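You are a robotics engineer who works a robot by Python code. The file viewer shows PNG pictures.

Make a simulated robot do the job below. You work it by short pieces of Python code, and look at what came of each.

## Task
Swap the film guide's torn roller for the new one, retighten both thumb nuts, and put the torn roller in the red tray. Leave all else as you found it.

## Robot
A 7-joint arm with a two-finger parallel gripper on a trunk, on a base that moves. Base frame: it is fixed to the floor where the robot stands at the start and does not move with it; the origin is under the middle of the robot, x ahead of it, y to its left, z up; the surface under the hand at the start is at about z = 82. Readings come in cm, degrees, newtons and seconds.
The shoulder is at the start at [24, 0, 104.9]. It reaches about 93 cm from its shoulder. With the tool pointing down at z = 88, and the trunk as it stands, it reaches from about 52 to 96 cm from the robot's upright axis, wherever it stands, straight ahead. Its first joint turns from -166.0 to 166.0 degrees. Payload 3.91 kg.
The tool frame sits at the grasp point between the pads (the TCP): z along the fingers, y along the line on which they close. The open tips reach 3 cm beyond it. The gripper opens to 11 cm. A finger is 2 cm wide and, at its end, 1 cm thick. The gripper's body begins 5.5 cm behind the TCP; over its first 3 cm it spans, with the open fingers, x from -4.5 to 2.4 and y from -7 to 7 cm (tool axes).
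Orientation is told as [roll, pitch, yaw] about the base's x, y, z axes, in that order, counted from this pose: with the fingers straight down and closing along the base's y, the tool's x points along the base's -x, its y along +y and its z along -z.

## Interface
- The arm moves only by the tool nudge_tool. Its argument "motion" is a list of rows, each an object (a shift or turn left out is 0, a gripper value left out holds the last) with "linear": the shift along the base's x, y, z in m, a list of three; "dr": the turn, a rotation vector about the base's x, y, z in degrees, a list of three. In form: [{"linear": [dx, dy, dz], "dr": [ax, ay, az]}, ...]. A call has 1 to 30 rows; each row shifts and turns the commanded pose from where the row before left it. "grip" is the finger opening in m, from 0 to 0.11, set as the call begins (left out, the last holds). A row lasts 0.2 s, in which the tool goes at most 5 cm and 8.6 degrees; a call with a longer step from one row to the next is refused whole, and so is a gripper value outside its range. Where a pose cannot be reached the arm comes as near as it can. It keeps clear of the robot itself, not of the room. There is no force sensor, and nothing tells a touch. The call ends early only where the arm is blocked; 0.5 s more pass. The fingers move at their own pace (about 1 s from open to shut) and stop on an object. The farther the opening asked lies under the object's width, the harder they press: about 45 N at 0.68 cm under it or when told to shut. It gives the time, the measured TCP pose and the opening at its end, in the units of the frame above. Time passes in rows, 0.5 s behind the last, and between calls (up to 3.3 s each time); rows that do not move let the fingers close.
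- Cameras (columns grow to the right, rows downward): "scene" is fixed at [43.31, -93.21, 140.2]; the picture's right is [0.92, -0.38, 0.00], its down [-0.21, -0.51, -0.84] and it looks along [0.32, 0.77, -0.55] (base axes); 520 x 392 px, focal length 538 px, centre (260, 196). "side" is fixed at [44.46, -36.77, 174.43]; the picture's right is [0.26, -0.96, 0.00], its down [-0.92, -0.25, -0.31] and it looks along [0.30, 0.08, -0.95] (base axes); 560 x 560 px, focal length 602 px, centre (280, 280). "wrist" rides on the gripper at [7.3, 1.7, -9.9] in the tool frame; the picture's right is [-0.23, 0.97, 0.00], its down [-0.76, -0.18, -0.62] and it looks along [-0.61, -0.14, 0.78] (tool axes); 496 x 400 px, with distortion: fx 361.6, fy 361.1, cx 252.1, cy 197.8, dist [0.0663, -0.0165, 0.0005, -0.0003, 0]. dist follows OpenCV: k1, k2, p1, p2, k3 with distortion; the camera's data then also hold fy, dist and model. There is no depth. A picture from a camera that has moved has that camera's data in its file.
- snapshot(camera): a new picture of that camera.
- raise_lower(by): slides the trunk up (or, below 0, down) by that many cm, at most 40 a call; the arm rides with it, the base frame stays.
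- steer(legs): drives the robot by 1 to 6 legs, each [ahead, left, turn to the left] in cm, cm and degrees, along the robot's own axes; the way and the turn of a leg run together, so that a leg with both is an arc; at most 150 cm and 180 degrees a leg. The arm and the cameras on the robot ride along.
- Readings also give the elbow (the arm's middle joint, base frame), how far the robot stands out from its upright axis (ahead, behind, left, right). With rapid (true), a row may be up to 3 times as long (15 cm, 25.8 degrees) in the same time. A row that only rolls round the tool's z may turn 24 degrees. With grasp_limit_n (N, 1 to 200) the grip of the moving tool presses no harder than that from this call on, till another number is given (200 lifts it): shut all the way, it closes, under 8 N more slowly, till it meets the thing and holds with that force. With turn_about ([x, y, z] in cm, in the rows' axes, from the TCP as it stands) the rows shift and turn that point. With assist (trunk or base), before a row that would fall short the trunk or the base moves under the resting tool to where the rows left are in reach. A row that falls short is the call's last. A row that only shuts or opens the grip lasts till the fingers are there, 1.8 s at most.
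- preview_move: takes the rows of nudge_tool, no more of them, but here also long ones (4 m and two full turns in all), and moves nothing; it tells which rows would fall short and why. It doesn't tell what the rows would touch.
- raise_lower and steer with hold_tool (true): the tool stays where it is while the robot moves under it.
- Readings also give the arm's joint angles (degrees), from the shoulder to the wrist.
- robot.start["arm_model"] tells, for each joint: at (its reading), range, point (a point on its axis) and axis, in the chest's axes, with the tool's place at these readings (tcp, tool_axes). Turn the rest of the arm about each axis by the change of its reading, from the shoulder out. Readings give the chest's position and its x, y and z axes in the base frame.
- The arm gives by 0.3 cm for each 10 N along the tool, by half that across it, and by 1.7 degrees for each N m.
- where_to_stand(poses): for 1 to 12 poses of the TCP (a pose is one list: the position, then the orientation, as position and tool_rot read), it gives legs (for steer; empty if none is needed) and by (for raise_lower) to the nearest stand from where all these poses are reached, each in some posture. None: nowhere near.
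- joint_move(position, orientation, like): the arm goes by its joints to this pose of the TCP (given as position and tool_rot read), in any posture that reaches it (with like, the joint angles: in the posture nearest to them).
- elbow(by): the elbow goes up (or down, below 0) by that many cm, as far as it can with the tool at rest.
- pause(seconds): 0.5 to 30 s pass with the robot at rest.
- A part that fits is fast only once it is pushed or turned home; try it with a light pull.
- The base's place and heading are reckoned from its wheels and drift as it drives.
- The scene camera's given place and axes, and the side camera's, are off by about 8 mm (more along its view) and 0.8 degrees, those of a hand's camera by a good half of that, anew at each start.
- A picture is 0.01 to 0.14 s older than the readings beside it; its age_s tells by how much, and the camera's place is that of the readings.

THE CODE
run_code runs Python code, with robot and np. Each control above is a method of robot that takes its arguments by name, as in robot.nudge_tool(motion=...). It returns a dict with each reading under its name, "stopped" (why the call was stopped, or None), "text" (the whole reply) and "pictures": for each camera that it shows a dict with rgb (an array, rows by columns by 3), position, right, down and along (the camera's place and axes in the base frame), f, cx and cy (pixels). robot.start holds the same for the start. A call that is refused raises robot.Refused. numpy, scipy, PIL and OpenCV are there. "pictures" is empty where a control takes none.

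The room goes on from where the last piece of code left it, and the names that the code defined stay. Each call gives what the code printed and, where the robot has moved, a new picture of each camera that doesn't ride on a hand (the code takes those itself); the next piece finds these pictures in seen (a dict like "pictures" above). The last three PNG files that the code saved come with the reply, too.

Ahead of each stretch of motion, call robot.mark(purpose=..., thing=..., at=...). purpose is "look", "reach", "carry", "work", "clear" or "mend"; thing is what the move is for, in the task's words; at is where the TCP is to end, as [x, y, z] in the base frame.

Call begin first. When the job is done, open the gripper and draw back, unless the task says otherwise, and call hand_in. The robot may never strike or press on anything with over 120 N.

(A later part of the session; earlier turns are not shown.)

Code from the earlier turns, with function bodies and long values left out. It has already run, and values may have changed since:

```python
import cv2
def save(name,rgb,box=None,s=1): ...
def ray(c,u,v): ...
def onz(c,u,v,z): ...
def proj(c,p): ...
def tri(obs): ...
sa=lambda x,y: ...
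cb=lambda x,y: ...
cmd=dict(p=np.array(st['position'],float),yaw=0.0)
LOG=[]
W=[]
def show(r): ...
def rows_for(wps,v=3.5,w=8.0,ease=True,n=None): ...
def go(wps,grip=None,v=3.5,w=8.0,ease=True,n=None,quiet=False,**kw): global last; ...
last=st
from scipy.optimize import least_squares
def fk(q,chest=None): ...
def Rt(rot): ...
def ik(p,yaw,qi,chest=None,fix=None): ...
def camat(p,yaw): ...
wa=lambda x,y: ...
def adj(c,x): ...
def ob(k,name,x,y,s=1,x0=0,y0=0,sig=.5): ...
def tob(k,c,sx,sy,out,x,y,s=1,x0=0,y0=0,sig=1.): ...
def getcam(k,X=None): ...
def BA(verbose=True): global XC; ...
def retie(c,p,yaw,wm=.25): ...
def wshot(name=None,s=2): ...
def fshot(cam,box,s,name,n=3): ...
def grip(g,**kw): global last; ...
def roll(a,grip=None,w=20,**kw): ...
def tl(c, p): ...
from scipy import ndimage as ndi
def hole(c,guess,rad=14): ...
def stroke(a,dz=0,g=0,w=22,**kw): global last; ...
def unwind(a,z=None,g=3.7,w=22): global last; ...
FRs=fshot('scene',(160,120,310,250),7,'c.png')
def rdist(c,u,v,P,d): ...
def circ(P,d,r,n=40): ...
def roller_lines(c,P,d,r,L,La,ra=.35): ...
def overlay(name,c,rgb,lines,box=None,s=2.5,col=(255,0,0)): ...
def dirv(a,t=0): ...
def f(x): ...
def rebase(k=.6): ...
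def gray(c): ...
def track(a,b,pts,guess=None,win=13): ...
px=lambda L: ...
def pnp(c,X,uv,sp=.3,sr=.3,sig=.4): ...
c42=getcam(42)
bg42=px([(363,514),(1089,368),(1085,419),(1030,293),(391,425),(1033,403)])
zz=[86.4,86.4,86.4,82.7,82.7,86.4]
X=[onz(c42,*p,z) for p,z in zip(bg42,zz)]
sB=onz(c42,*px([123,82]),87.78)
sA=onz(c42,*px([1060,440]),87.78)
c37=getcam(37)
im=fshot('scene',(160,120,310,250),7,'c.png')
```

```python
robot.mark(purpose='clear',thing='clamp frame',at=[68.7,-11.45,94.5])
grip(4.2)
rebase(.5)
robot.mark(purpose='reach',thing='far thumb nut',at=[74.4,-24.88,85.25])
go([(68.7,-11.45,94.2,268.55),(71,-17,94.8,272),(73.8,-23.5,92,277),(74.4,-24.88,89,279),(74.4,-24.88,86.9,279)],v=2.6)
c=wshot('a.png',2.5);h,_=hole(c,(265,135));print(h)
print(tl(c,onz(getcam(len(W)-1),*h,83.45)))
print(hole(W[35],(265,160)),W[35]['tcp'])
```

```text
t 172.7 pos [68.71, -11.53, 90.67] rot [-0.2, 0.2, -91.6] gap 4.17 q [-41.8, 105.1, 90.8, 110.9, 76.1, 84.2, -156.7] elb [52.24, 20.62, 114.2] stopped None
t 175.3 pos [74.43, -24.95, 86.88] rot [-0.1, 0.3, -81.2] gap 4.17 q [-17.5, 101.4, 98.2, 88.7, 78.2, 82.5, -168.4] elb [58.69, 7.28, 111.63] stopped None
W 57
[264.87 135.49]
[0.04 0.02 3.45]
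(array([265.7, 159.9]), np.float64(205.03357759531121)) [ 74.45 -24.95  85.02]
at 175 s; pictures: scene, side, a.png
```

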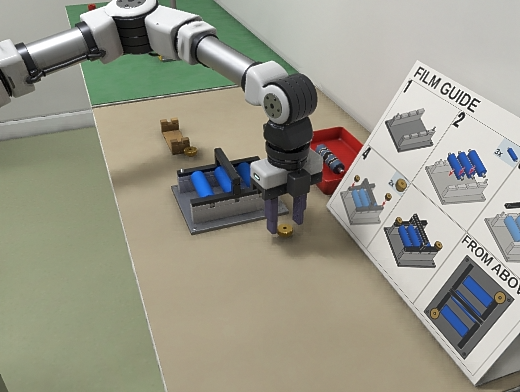

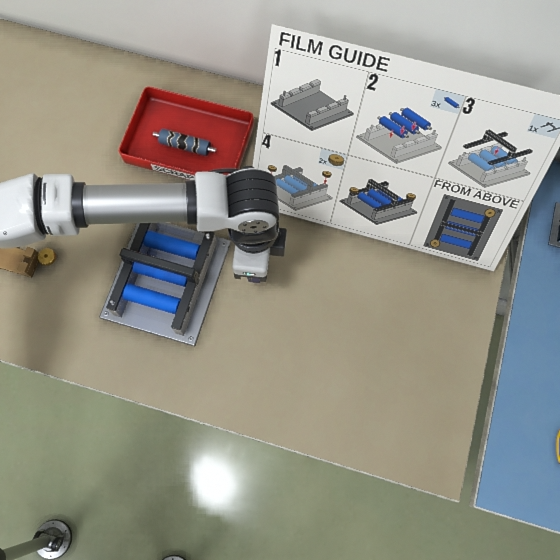

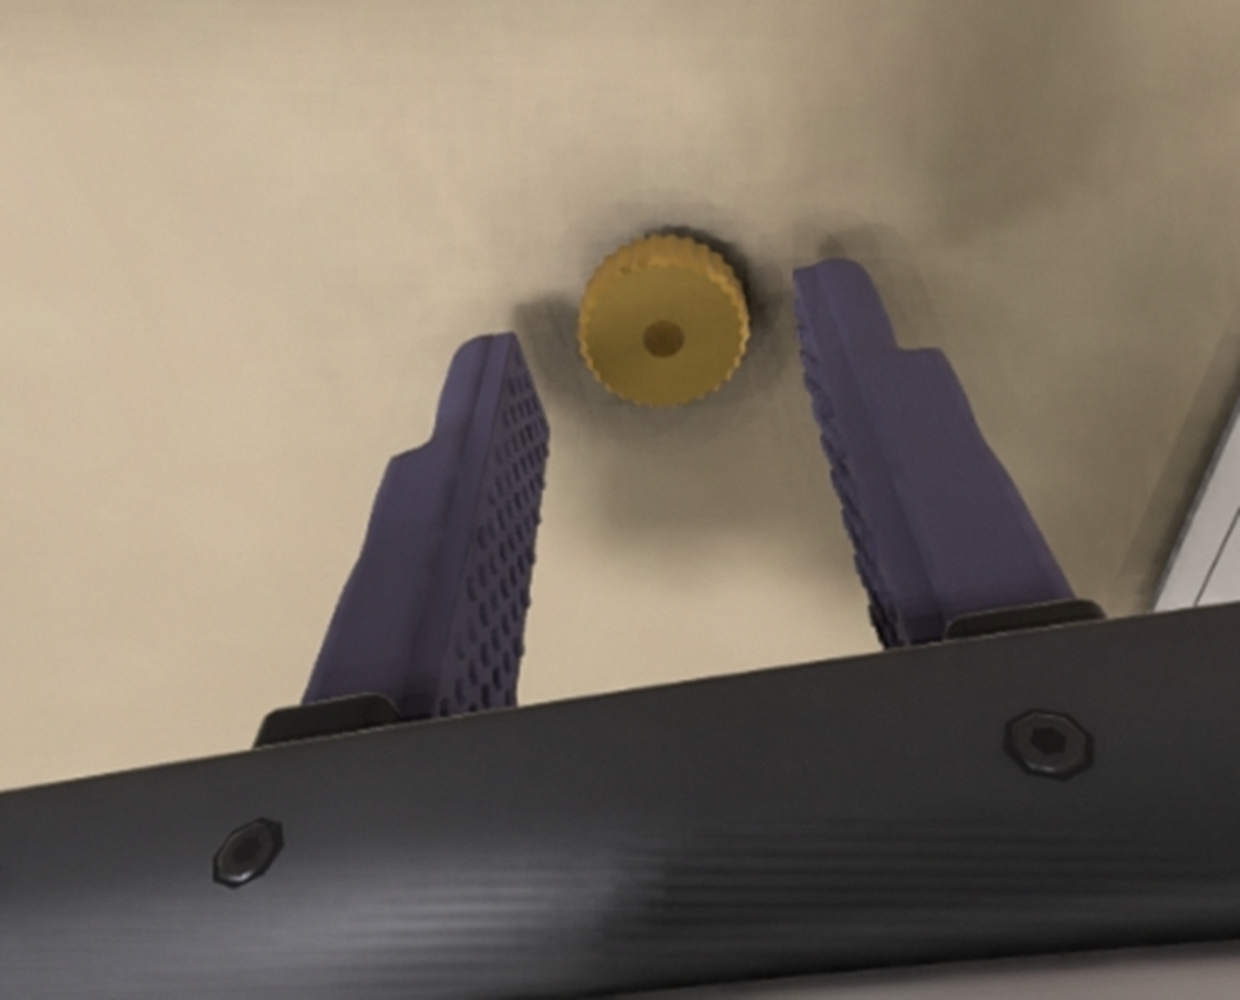

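```python
go([(74.41,-24.85,85.2,279)],v=.8)
c=wshot();print(hole(c,(265,158)))
grip(0,grasp_limit_n=15)
c=wshot();print(hole(c,(265,158)))
robot.mark(purpose='carry',thing='far thumb nut',at=[75.78,-16.78,90.8])
go([(74.41,-24.85,87.5,279),(74.7,-23.8,91,280),(75.5,-19.5,93.3,281.5),(75.78,-16.8,93.2,282),(75.78,-16.8,92.85,282)],v=1.6)
c=wshot('a.png',2.5);print(hole(c,(265,158)))
save('b.png',np.hstack([W[32]['rgb'][50:200,190:330],c['rgb'][50:200,190:330]]),None,5)
fshot('scene',(255,150,295,200),18,'c.png');
```

```text
t 176.4 pos [74.49, -24.8, 85.15] rot [-0.2, 0.2, -81.2] gap 4.17 q [-17.4, 100.3, 99.5, 88.9, 79.3, 81.2, -168.7] elb [58.79, 7.14, 110.91] stopped None
W 58
(array([266.12, 157.81]), np.float64(204.0457643064371))
t 178.2 pos [74.43, -24.78, 85.24] rot [0.0, 0.2, -81.2] gap 2.64 q [-17.5, 100.4, 99.4, 89.1, 79.4, 81.1, -168.6] elb [58.83, 7.18, 110.93] stopped None
W 59
(array([265.66, 158.45]), np.float64(196.9267199106298))
t 180.9 pos [75.71, -16.74, 92.92] rot [-0.2, 0.2, -77.8] gap 2.63 q [-28.5, 106.5, 93.7, 91.8, 73.4, 86.1, -164.3] elb [56.15, 13.4, 114.85] stopped None
W 60
(array([265.96, 158.19]), np.float64(196.80430216117244))
at 181 s; pictures: scene, side, a.png, b.png, c.png
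```

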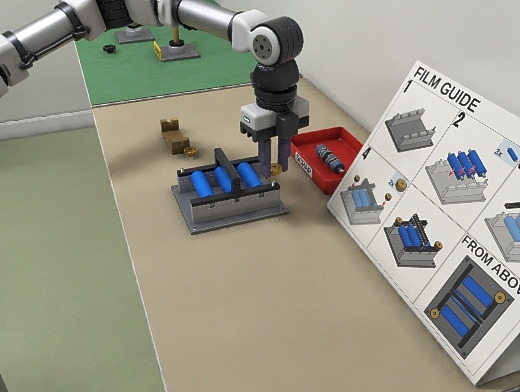

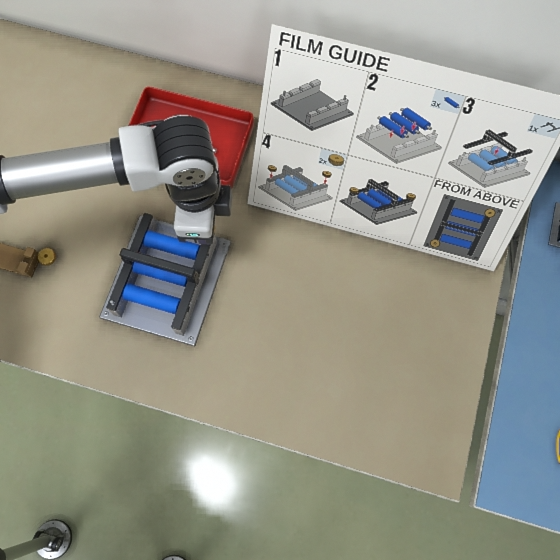

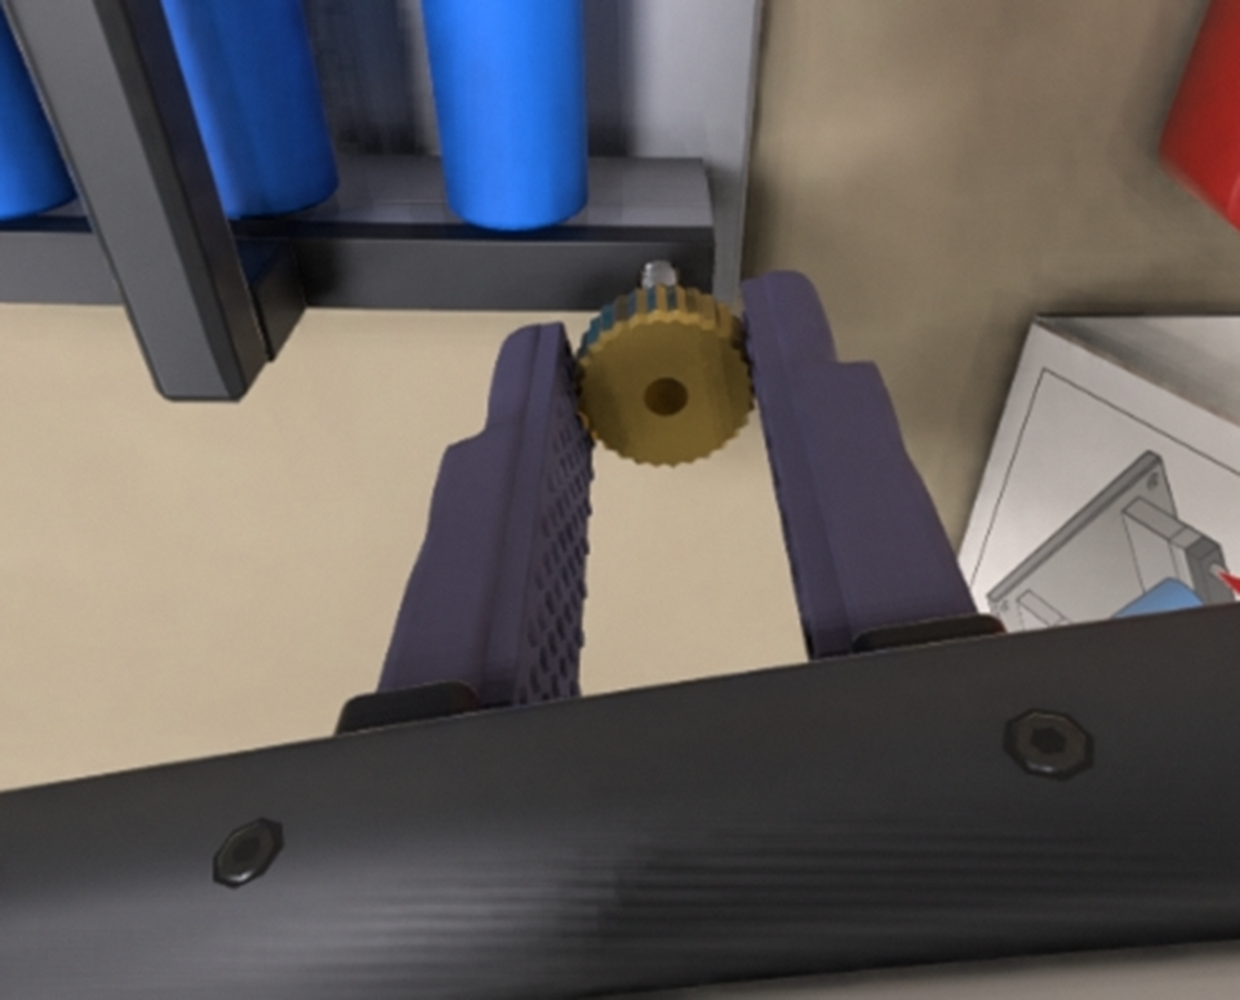

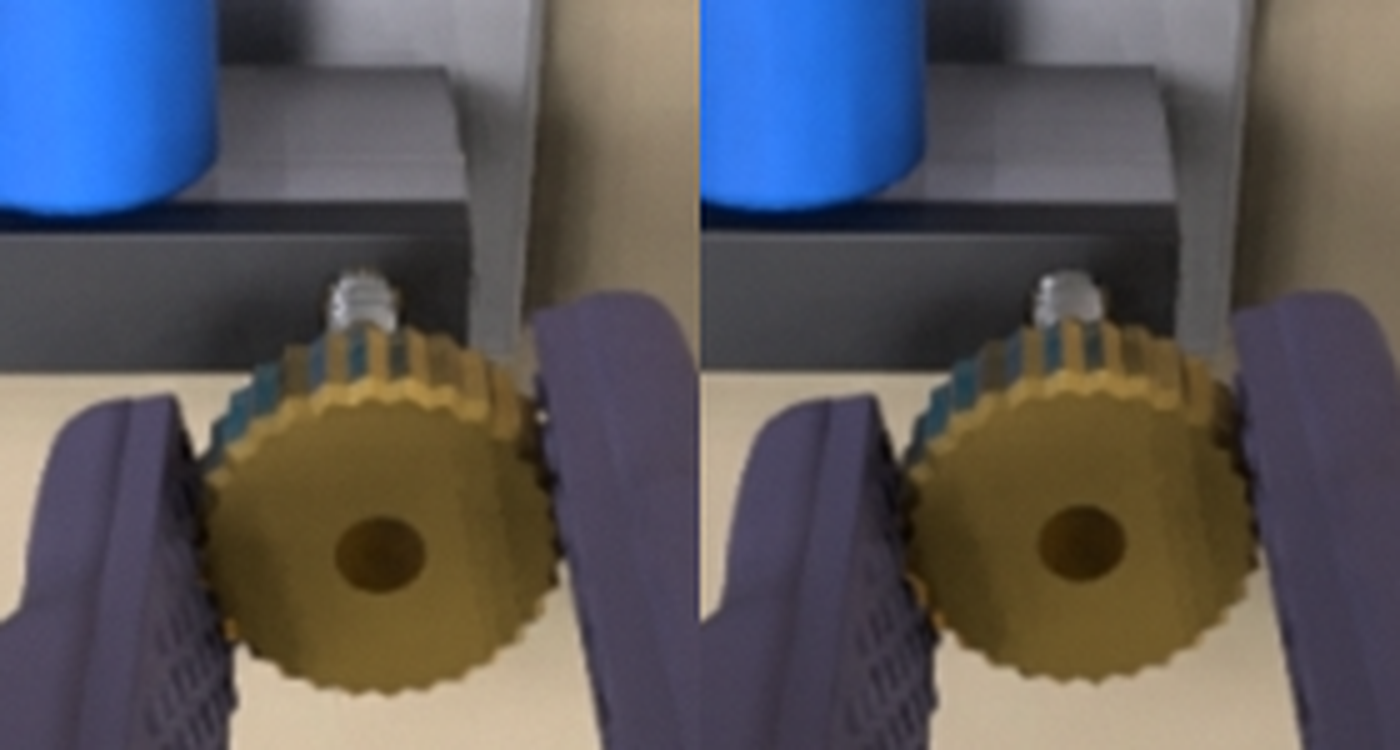

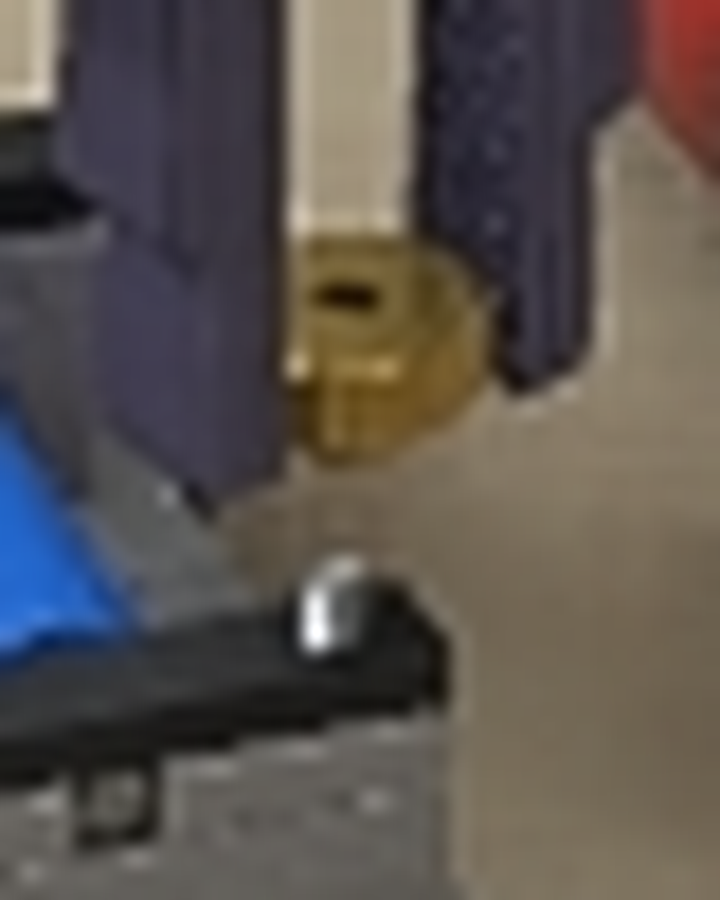

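```python
cs=getcam('scene')
a=tri([(getcam(32),265.6,160.45),(cs,255+348/18-.5,150+263/18-.5)]);b=tri([(getcam(60),265.96,158.19),(cs,255+346/18-.5,150+297/18-.5)])
print(a,b,tl(W[32],a[0]),tl(W[60],b[0]))
# same hand pose assumed for both
b2=tri([(getcam(32),265.96,158.19),(cs,255+346/18-.5,150+297/18-.5)]);print(b2[0]-a[0])
def brass_circle(c,g):
    """fit top-face ellipse via far rim: returns width of the nut in px along image x"""
    im=c['rgb'].astype(float);return None
print(W[32]['tcp'],W[60]['tcp'],W[32]['tcp_m'],W[60]['tcp_m'])
```

```text
(array([ 75.86, -16.81,  91.22]), [0.04, 0.04]) (array([ 75.81, -16.9 ,  90.89]), [0.04, 0.04]) [0.01 0.04 1.61] [-0.13  0.03  1.98]
[-0.02 -0.09 -0.32]
[ 75.83 -16.83  92.83] [ 75.76 -16.79  92.87] [ 75.79 -16.85  92.85] [ 75.71 -16.74  92.92]
at 181 s; pictures: none, as the robot has not moved
```

```python
AX_A=np.array([75.80,-16.80]) # stud in the running aim's frame
def off_world(o,yaw): return (Rt([0,0,yaw])@np.array([o[0],o[1],0]))[:2]
oA=np.array([-.09,0.])
p=AX_A-off_world(oA,282);print(p)
go([(p[0],p[1],92.2,282),(p[0],p[1],90.78,282)],v=.4)
c=wshot('a.png',2.5);print(hole(c,(265,158)))
im=fshot('scene',(255,160,295,200),16,'c.png');
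save('b.png',np.hstack([W[29]['rgb'][50:200,190:330],c['rgb'][50:200,190:330]]),None,5)
```

```text
[ 75.78 -16.71]
t 182.4 pos [75.82, -16.74, 91.0] rot [0.0, 0.1, -78.0] gap 2.61 q [-28.6, 105.3, 95.2, 92.6, 74.9, 84.5, -164.6] elb [56.28, 13.87, 114.22] stopped None
W 61
(array([265.73, 157.97]), np.float64(197.00290427280447))
at 182 s; pictures: scene, side, a.png, c.png, b.png
```

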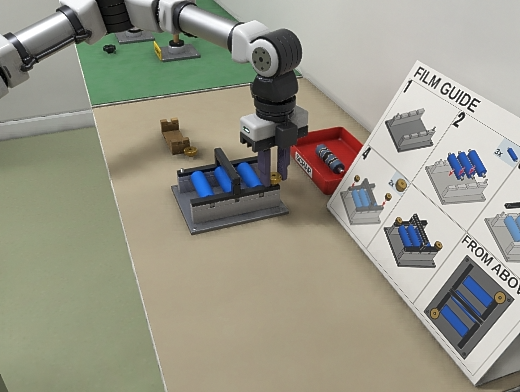

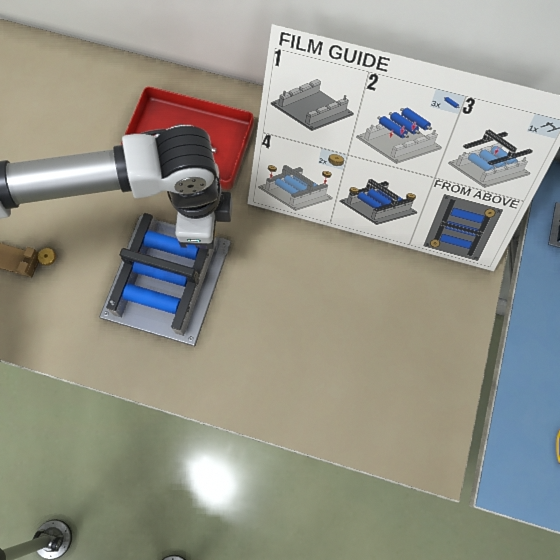

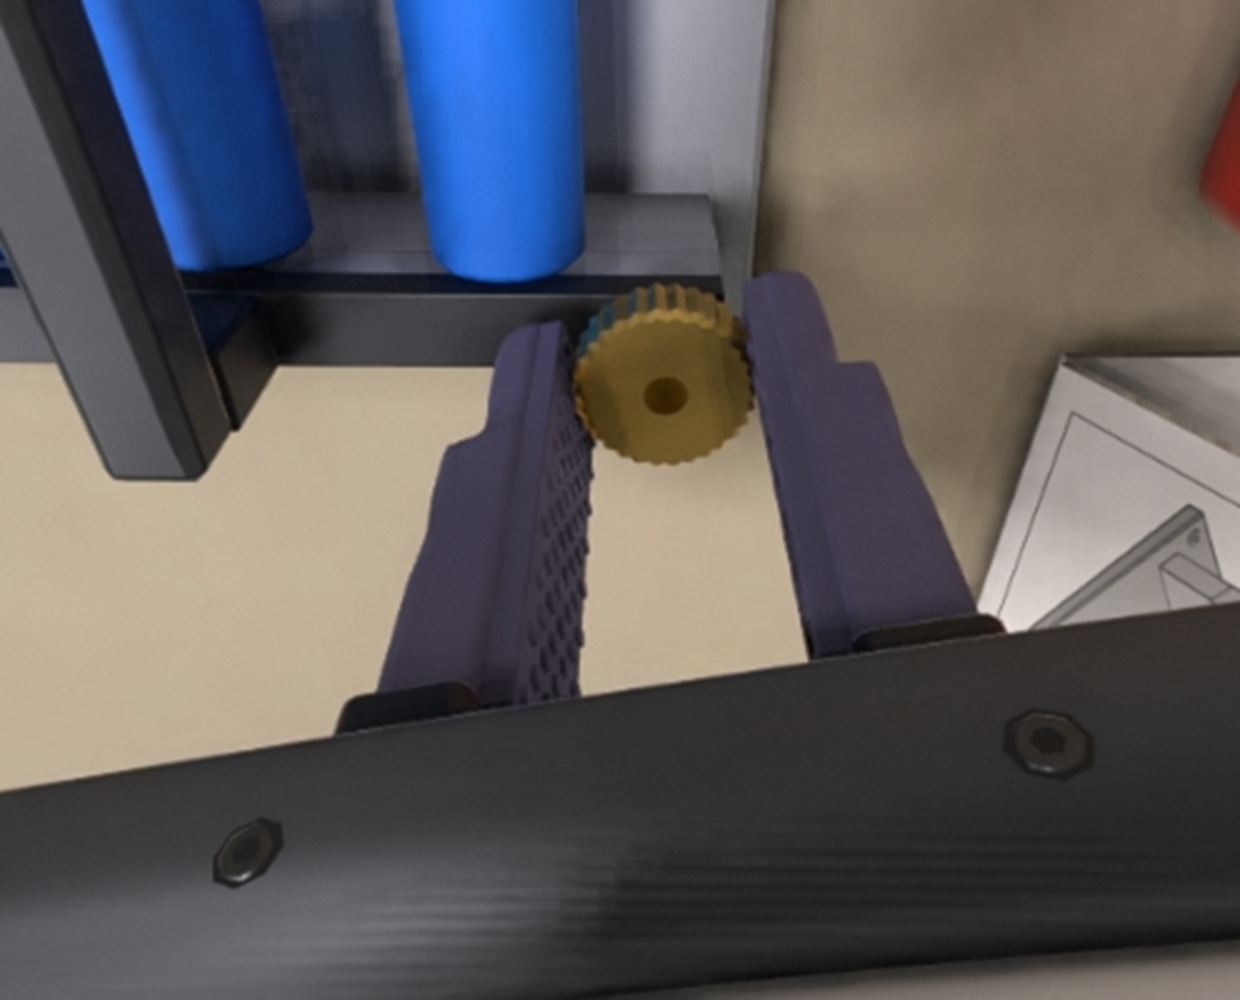

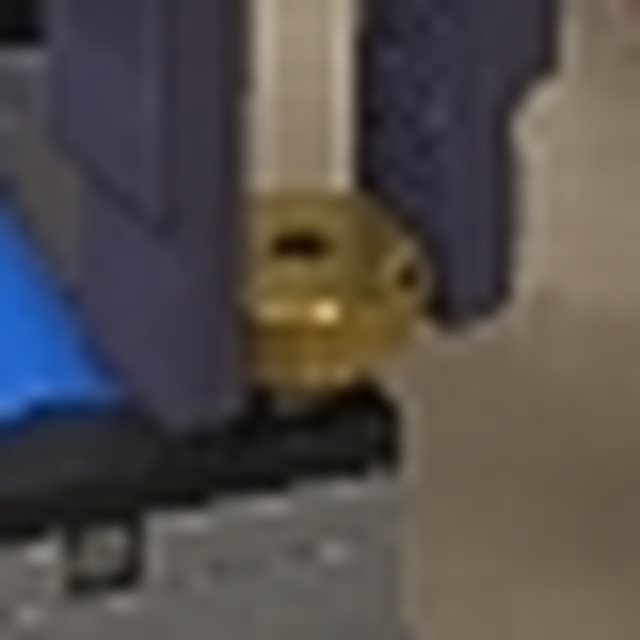

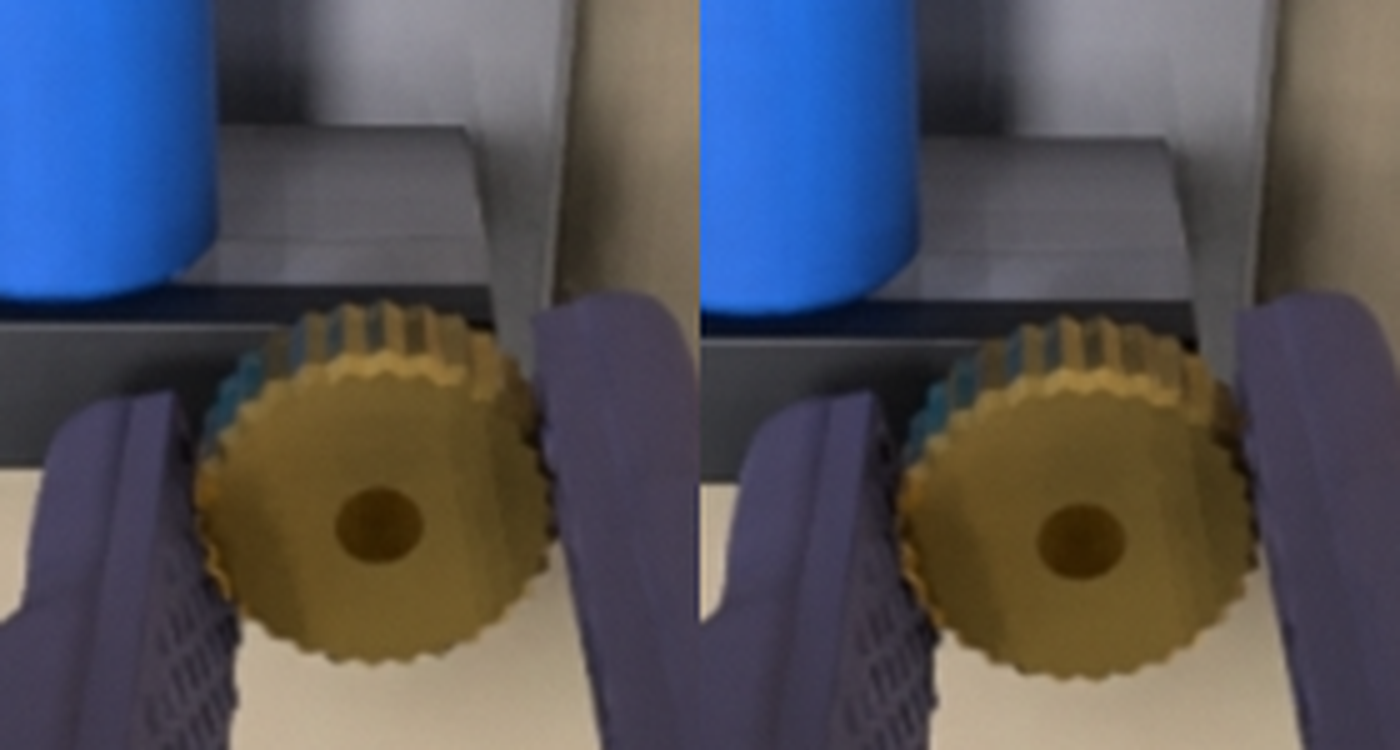

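```python
robot.mark(purpose='work',thing='far thumb nut',at=[75.8,-16.8,90.4])
def ecc(axis,o,a,dz,w=20):
    y0=cmd['yaw'];z0=cmd['p'][2];n=12
    return go([(*(axis-off_world(o,y0+a*t)),z0+dz*t,y0+a*t) for t in np.linspace(0,1,n+1)[1:]],w=w)
ecc(AX_A,oA,-330,-.07)
c=wshot('a.png',2.5);print(hole(c,(265,158)),cmd)
im=fshot('scene',(255,160,295,200),16,'c.png');
save('b.png',np.hstack([W[30]['rgb'][50:200,190:330],c['rgb'][50:200,190:330]]),None,5)
```

```text
t 186.5 pos [75.74, -16.79, 90.89] rot [0.0, 0.0, -48.3] gap 2.57 q [-28.6, 93.0, 83.7, 93.0, 86.7, 96.1, 163.6] elb [57.11, 13.98, 107.14] stopped None
W 62
(array([266.01, 158.78]), np.float64(200.54767290790824)) {'p': array([ 75.74, -16.73,  90.71]), 'yaw': -48.0}
at 186 s; pictures: scene, side, a.png, c.png, b.png
```

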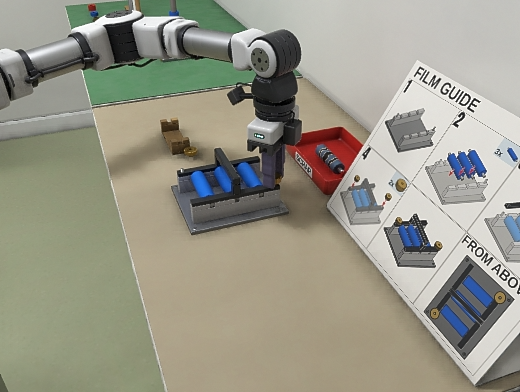

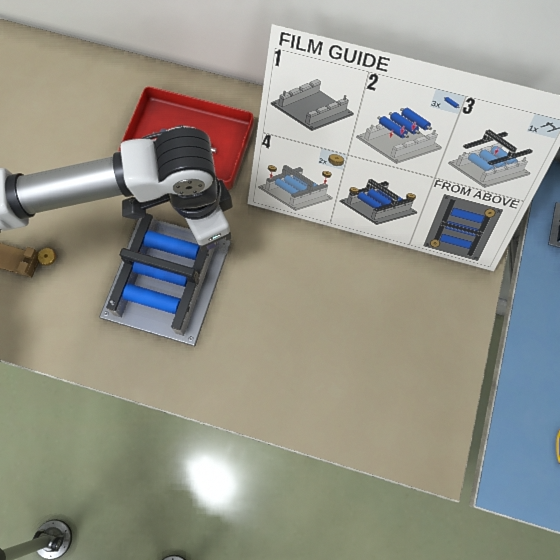

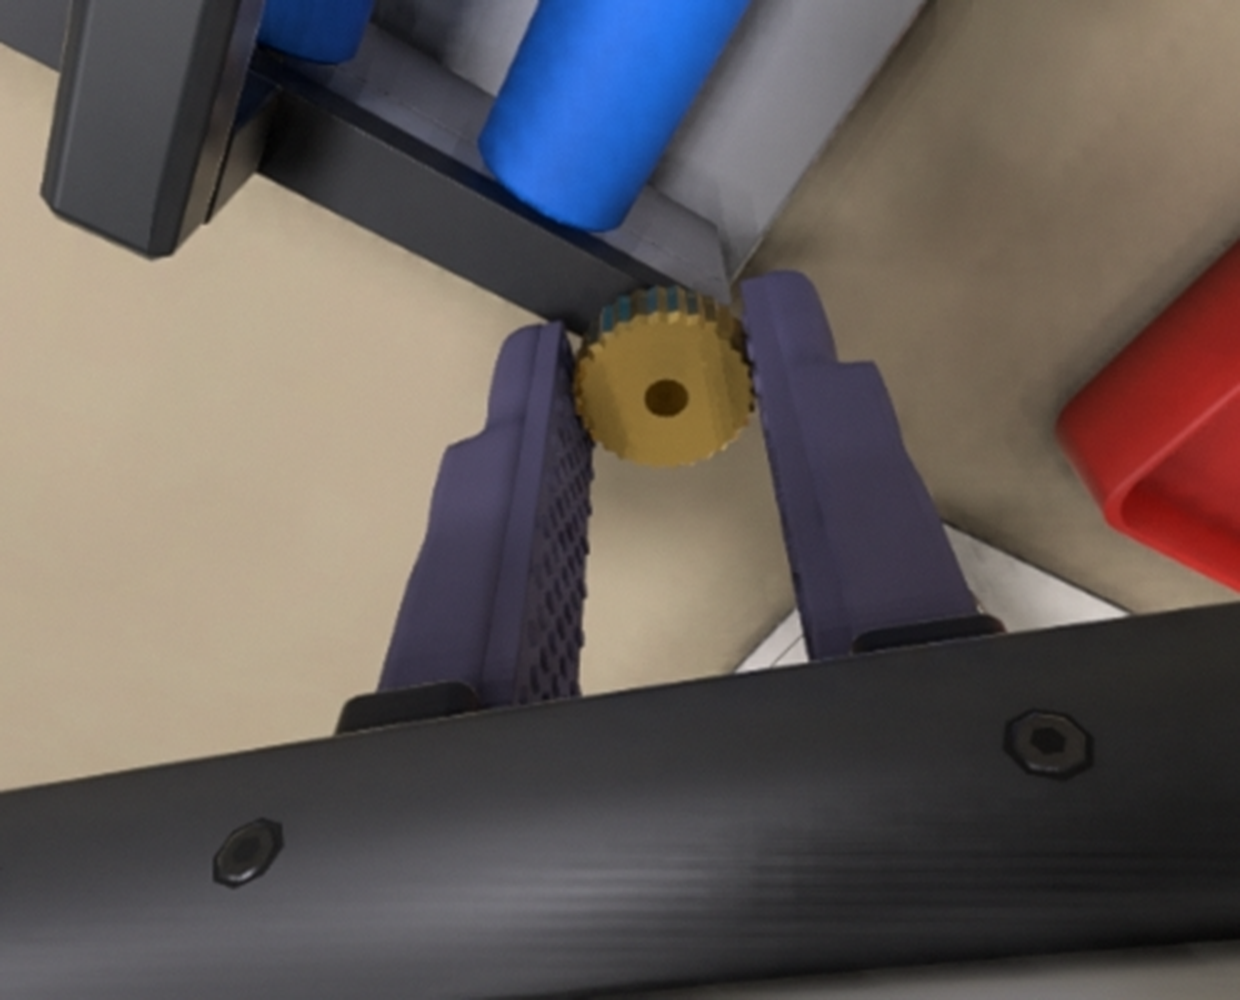

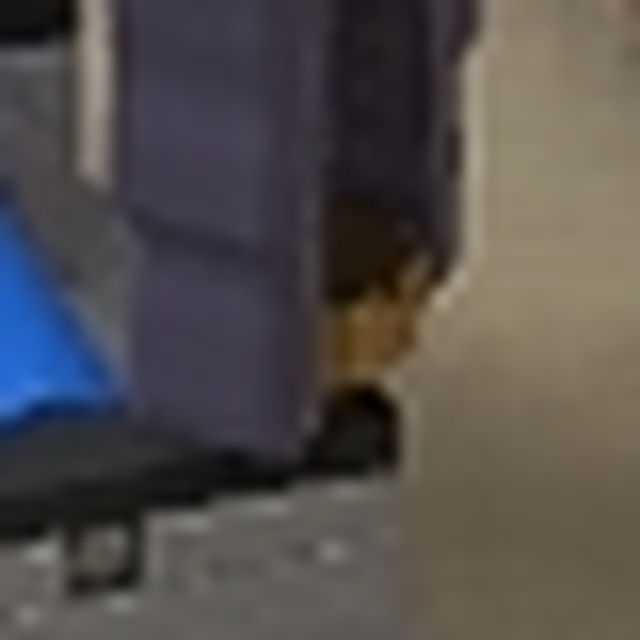

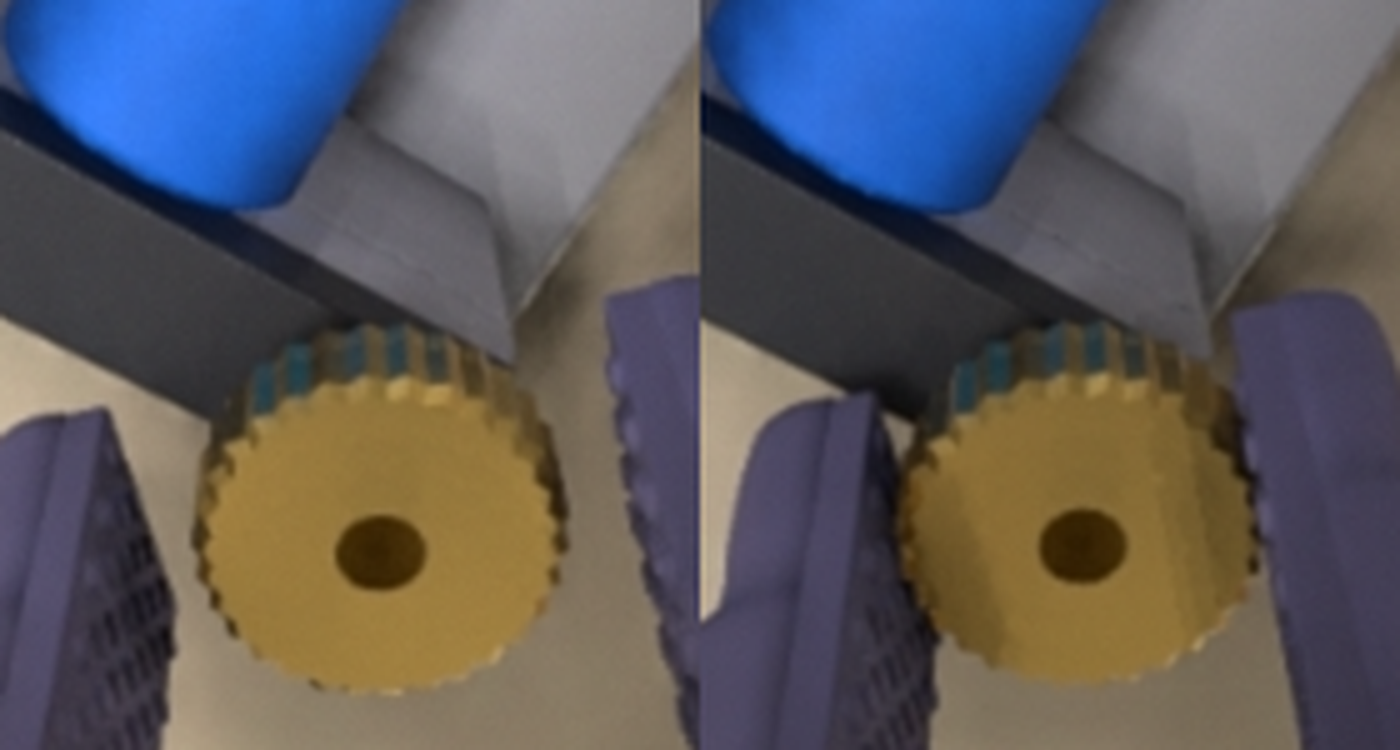

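```python
def rewind(a,p,g=3.7,w=22):
    global last
    rows,end=rows_for([(*p,cmd['yaw']+a)],w=w)
    rows=[dict(linear=[0,0,0],dr=[0,0,0])]+rows
    r=robot.nudge_tool(motion=rows,grip=g/100);last=r;LOG.append({k:x for k,x in r.items() if k!='pictures'});cmd['yaw']=float(end[3]);cmd['p']=np.array(p,float);show(r)
    if r['stopped']: print(r['text'])
    return r
ims=[];z=90.78
for i in range(4):
    rewind(330,[*AX_A,z])
    c=wshot();h,_=hole(c,(265,158));print(h)
    ims.append(fshot('scene',(255,160,295,200),16,'c.png'))
    if abs(h[0]-265.5)>3.5 or not 151<h[1]<162: print('off');break
    grip(0,grasp_limit_n=20)
    go([(*AX_A,z-.09,cmd['yaw']-330)],w=22)
    c=wshot();print(hole(c,(265,158)))
    z-=.09
    cmd['p'][2]+=np.clip(.5*(last['position'][2]-cmd['p'][2]),-.1,.1)
save('c.png',np.hstack([i[160:200,255:295] for i in ims]),None,9)
save('a.png',c['rgb'],None,2.5)
```

```text
t 190.9 pos [75.74, -16.64, 90.89] rot [-0.1, -0.2, -77.7] gap 3.71 q [-28.8, 104.9, 94.9, 92.9, 75.3, 84.4, -165.0] elb [56.12, 13.54, 113.84] stopped None
W 63
[265.27 158.64]
t 192.0 pos [75.73, -16.64, 90.89] rot [0.0, -0.2, -78.1] gap 2.61 q [-28.8, 104.8, 94.8, 92.9, 75.3, 84.4, -164.6] elb [56.12, 13.54, 113.84] stopped None
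t 195.8 pos [75.72, -16.74, 90.62] rot [0.0, 0.1, -48.0] gap 2.6 q [-28.5, 93.9, 84.3, 92.7, 85.8, 95.5, 163.4] elb [57.41, 14.1, 107.31] stopped None
W 64
(array([265.57, 158.38]), np.float64(206.11258209370058))
t 200.0 pos [75.7, -16.74, 90.59] rot [0.2, 0.0, -78.0] gap 3.71 q [-28.8, 104.0, 94.1, 93.0, 76.4, 85.2, -165.1] elb [56.23, 13.88, 113.39] stopped None
W 65
[265.35 159.03]
t 201.2 pos [75.7, -16.74, 90.58] rot [0.2, 0.0, -78.0] gap 2.61 q [-28.8, 104.0, 94.1, 93.0, 76.4, 85.2, -165.1] elb [56.23, 13.88, 113.39] stopped None
t 205.0 pos [75.74, -16.71, 90.52] rot [0.0, 0.0, -48.0] gap 2.6 q [-28.6, 92.4, 83.7, 93.0, 87.4, 96.1, 163.3] elb [57.24, 13.96, 106.98] stopped None
W 66
(array([265.59, 159.  ]), np.float64(205.57254239707527))
t 209.2 pos [75.77, -16.83, 90.51] rot [0.3, 0.0, -77.7] gap 3.7 q [-28.7, 103.9, 94.0, 93.0, 76.6, 85.3, -165.5] elb [56.2, 13.76, 113.12] stopped None
W 67
[265.77 158.63]
t 210.5 pos [75.77, -16.77, 90.53] rot [0.3, 0.1, -78.2] gap 2.62 q [-28.8, 103.8, 94.0, 93.0, 76.6, 85.3, -165.1] elb [56.51, 13.6, 113.36] stopped None
t 214.3 pos [75.72, -16.67, 90.32] rot [0.1, 0.0, -48.2] gap 2.61 q [-28.6, 93.2, 83.8, 93.0, 86.7, 96.1, 163.4] elb [57.0, 14.14, 106.92] stopped None
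W 68
(array([265.89, 160.46]), np.float64(205.79458011668083))
t 218.5 pos [75.76, -16.65, 90.51] rot [0.1, -0.2, -77.7] gap 3.72 q [-28.9, 103.2, 93.9, 93.1, 77.1, 85.3, -165.4] elb [56.46, 13.85, 113.04] stopped None
W 69
[265.68 159.21]
t 219.6 pos [75.76, -16.66, 90.51] rot [0.1, -0.2, -78.1] gap 2.61 q [-28.9, 103.2, 93.9, 93.1, 77.1, 85.3, -165.1] elb [56.46, 13.85, 113.04] stopped None
t 223.5 pos [75.64, -16.63, 90.41] rot [0.2, -0.1, -48.0] gap 2.6 q [-28.6, 91.9, 83.7, 93.2, 87.9, 96.1, 163.2] elb [57.08, 14.06, 107.0] stopped None
W 70
(array([265.74, 159.1 ]), np.float64(204.9510655607099))
at 223 s; pictures: scene, side, c.png, a.png
```

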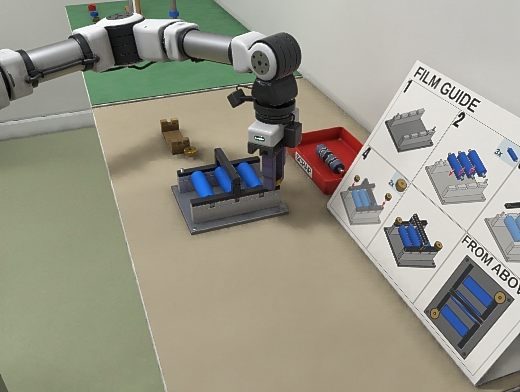

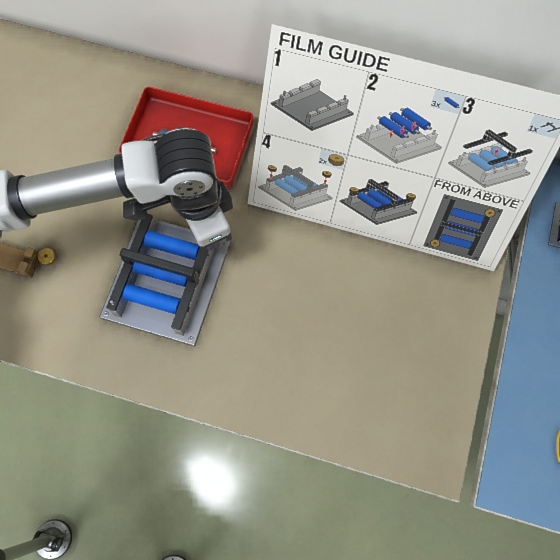

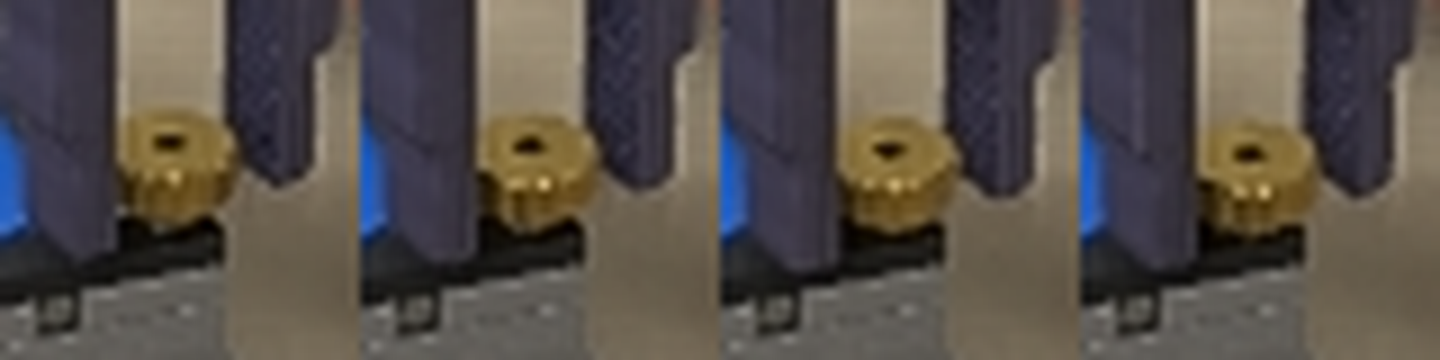

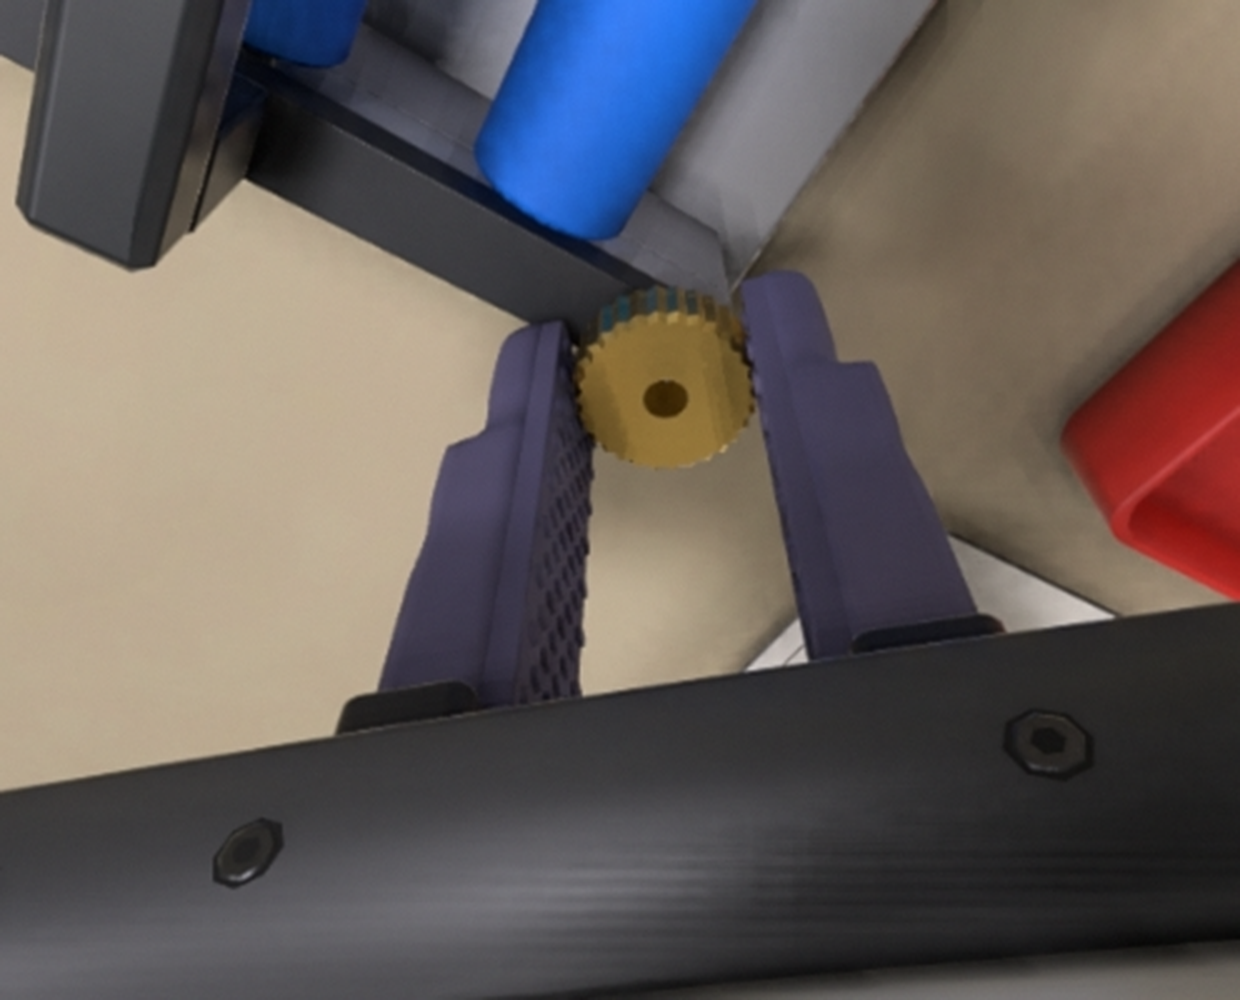

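```python
def teeth(c,h):
    """phase of the knurl on the nut's near rim, in degrees of the nut's turn (tool frame)"""
    cc=getcam(len(W)-1) if c is W[-1] else None
    ctr=onz(cc,*h,c['tcp'][2]-1.85);R=Rt(c['rot']);g=c['rgb'].astype(float)
    sig=g[...,0]-g[...,2];out=[]
    for a0,a1,dz in ((130,230,0),(-45,45,.95)):
        th=np.radians(np.linspace(a0,a1,200));v=np.zeros(200)
        for r in (1.24,1.28,1.32):
            uv=np.array([proj(cc,ctr+R@np.array([r*np.cos(t),r*np.sin(t),dz])) for t in th])
            v+=ndi.map_coordinates(sig,[uv[:,1],uv[:,0]],order=1)
        v-=np.polyval(np.polyfit(th-th.mean(),v,3),th-th.mean());v*=np.hanning(200)
        ns=np.arange(20,45);F=np.array([(v*np.exp(-1j*n*(th-th.mean()))).sum() for n in ns])
        out.append((ns[np.argmax(abs(F))],round(float(np.degrees(np.angle(F[ns==NT][0]))/NT),1),round(float(abs(F[ns==NT][0])))))
    return out
NT=30
def check():
    c=wshot();h,_=hole(c,(265,158));lag=(last['tool_rot'][2]-cmd['yaw']+180)%360-180
    print('yaw',cmd['yaw'],'lag',round(lag,2),'hole',h,'teeth',teeth(c,h));crops.append(c['rgb'][105:200,220:315]);return lag
crops=[]
rewind(330,[*AX_A,90.45])
im=fshot('scene',(255,160,295,200),16,'c.png')
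grip(0,grasp_limit_n=25);check()
go([(*AX_A,90.41,cmd['yaw']-150)],w=22);lag=check()
for i in range(5):
    if lag>.55: break
    go([(*AX_A,cmd['p'][2]-.008,cmd['yaw']-31)],w=12,ease=False);lag=check()
save('a.png',np.hstack(crops),None,3)
```

```text
t 227.9 pos [75.79, -16.81, 90.32] rot [0.3, -0.2, -77.7] gap 3.71 q [-28.8, 102.6, 93.5, 93.1, 77.8, 85.9, -165.7] elb [56.26, 13.72, 112.57] stopped None
t 228.9 pos [75.76, -16.82, 90.32] rot [0.3, 0.0, -78.1] gap 2.6 q [-28.8, 102.6, 93.4, 93.1, 77.8, 85.9, -165.3] elb [56.26, 13.72, 112.57] stopped None
W 71
yaw 282.0 lag -0.1 hole [265.57 159.16] teeth [(np.int64(28), 0.3, 218), (np.int64(26), -2.7, 1292)]
t 231.1 pos [75.74, -16.76, 90.28] rot [0.1, 0.0, 131.9] gap 2.6 q [-28.9, 96.8, 87.8, 92.9, 83.0, 91.9, -16.2] elb [56.88, 14.43, 109.44] stopped None
W 72
yaw 132.0 lag -0.1 hole [265.21 158.99] teeth [(np.int64(30), -0.5, 1971), (np.int64(29), -1.8, 966)]
t 232.2 pos [75.76, -16.79, 90.28] rot [0.0, -0.1, 101.7] gap 2.61 q [-28.7, 95.3, 86.6, 93.0, 84.6, 93.2, 13.9] elb [57.18, 14.32, 108.39] stopped None
W 73
yaw 101.0 lag 0.7 hole [265.74 159.54] teeth [(np.int64(30), 0.1, 1199), (np.int64(29), -0.0, 1201)]
at 232 s; pictures: scene, side, c.png, a.png
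```

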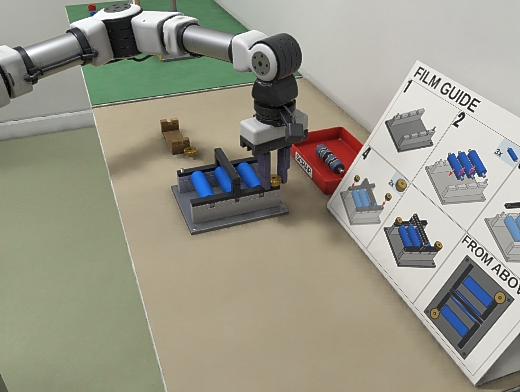

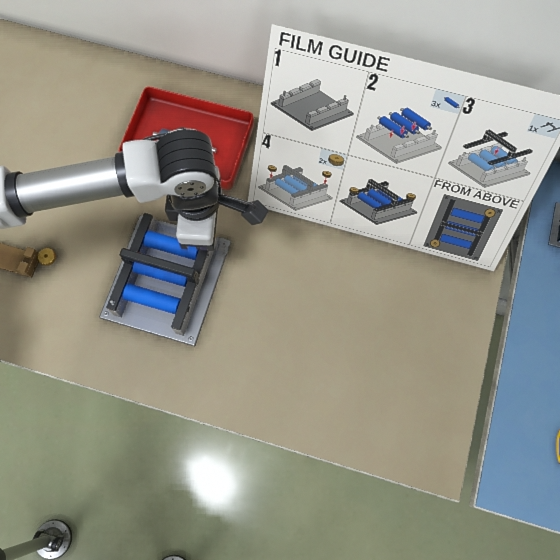

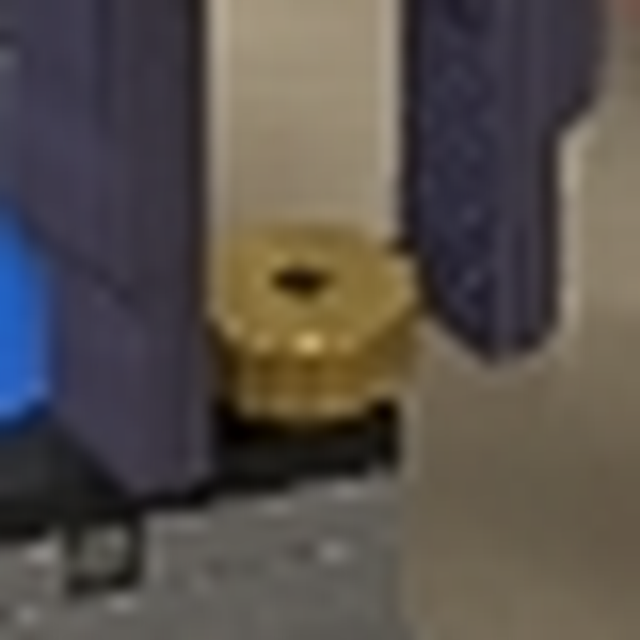

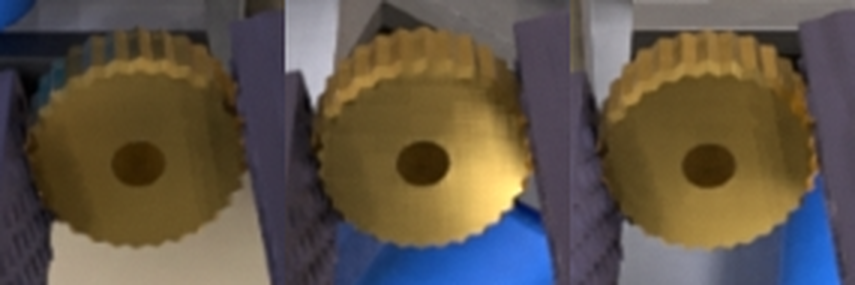

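```python
crops=[]
grip(0,grasp_limit_n=45);check()
go([(*cmd['p'],cmd['yaw']-5)],n=2,ease=False);lag=check()
if lag<1.3:
    go([(*cmd['p'],cmd['yaw']-5)],n=2,ease=False);lag=check()
save('a.png',np.hstack(crops),None,5)
```

```text
t 232.8 pos [75.76, -16.79, 90.28] rot [0.0, -0.1, 101.3] gap 2.58 q [-28.8, 95.3, 86.6, 92.9, 84.6, 93.3, 14.2] elb [56.75, 14.19, 108.49] stopped None
W 74
yaw 101.0 lag 0.3 hole [265.69 159.55] teeth [(np.int64(30), 0.2, 1361), (np.int64(29), 0.1, 1270)]
t 233.5 pos [75.76, -16.79, 90.28] rot [0.0, 0.0, 97.1] gap 2.58 q [-28.8, 95.2, 86.5, 92.9, 84.7, 93.3, 18.4] elb [56.75, 14.19, 108.49] stopped None
W 75
yaw 96.0 lag 1.1 hole [265.71 159.65] teeth [(np.int64(30), 0.2, 1121), (np.int64(30), 0.4, 1081)]
t 234.1 pos [75.76, -16.79, 90.28] rot [0.0, 0.0, 92.0] gap 2.59 q [-28.8, 95.1, 86.4, 92.9, 84.8, 93.4, 23.5] elb [57.18, 14.01, 108.59] stopped None
W 76
yaw 91.0 lag 1.0 hole [265.74 159.74] teeth [(np.int64(30), 1.0, 1078), (np.int64(30), 1.3, 1163)]
at 234 s; pictures: scene, side, a.png
```

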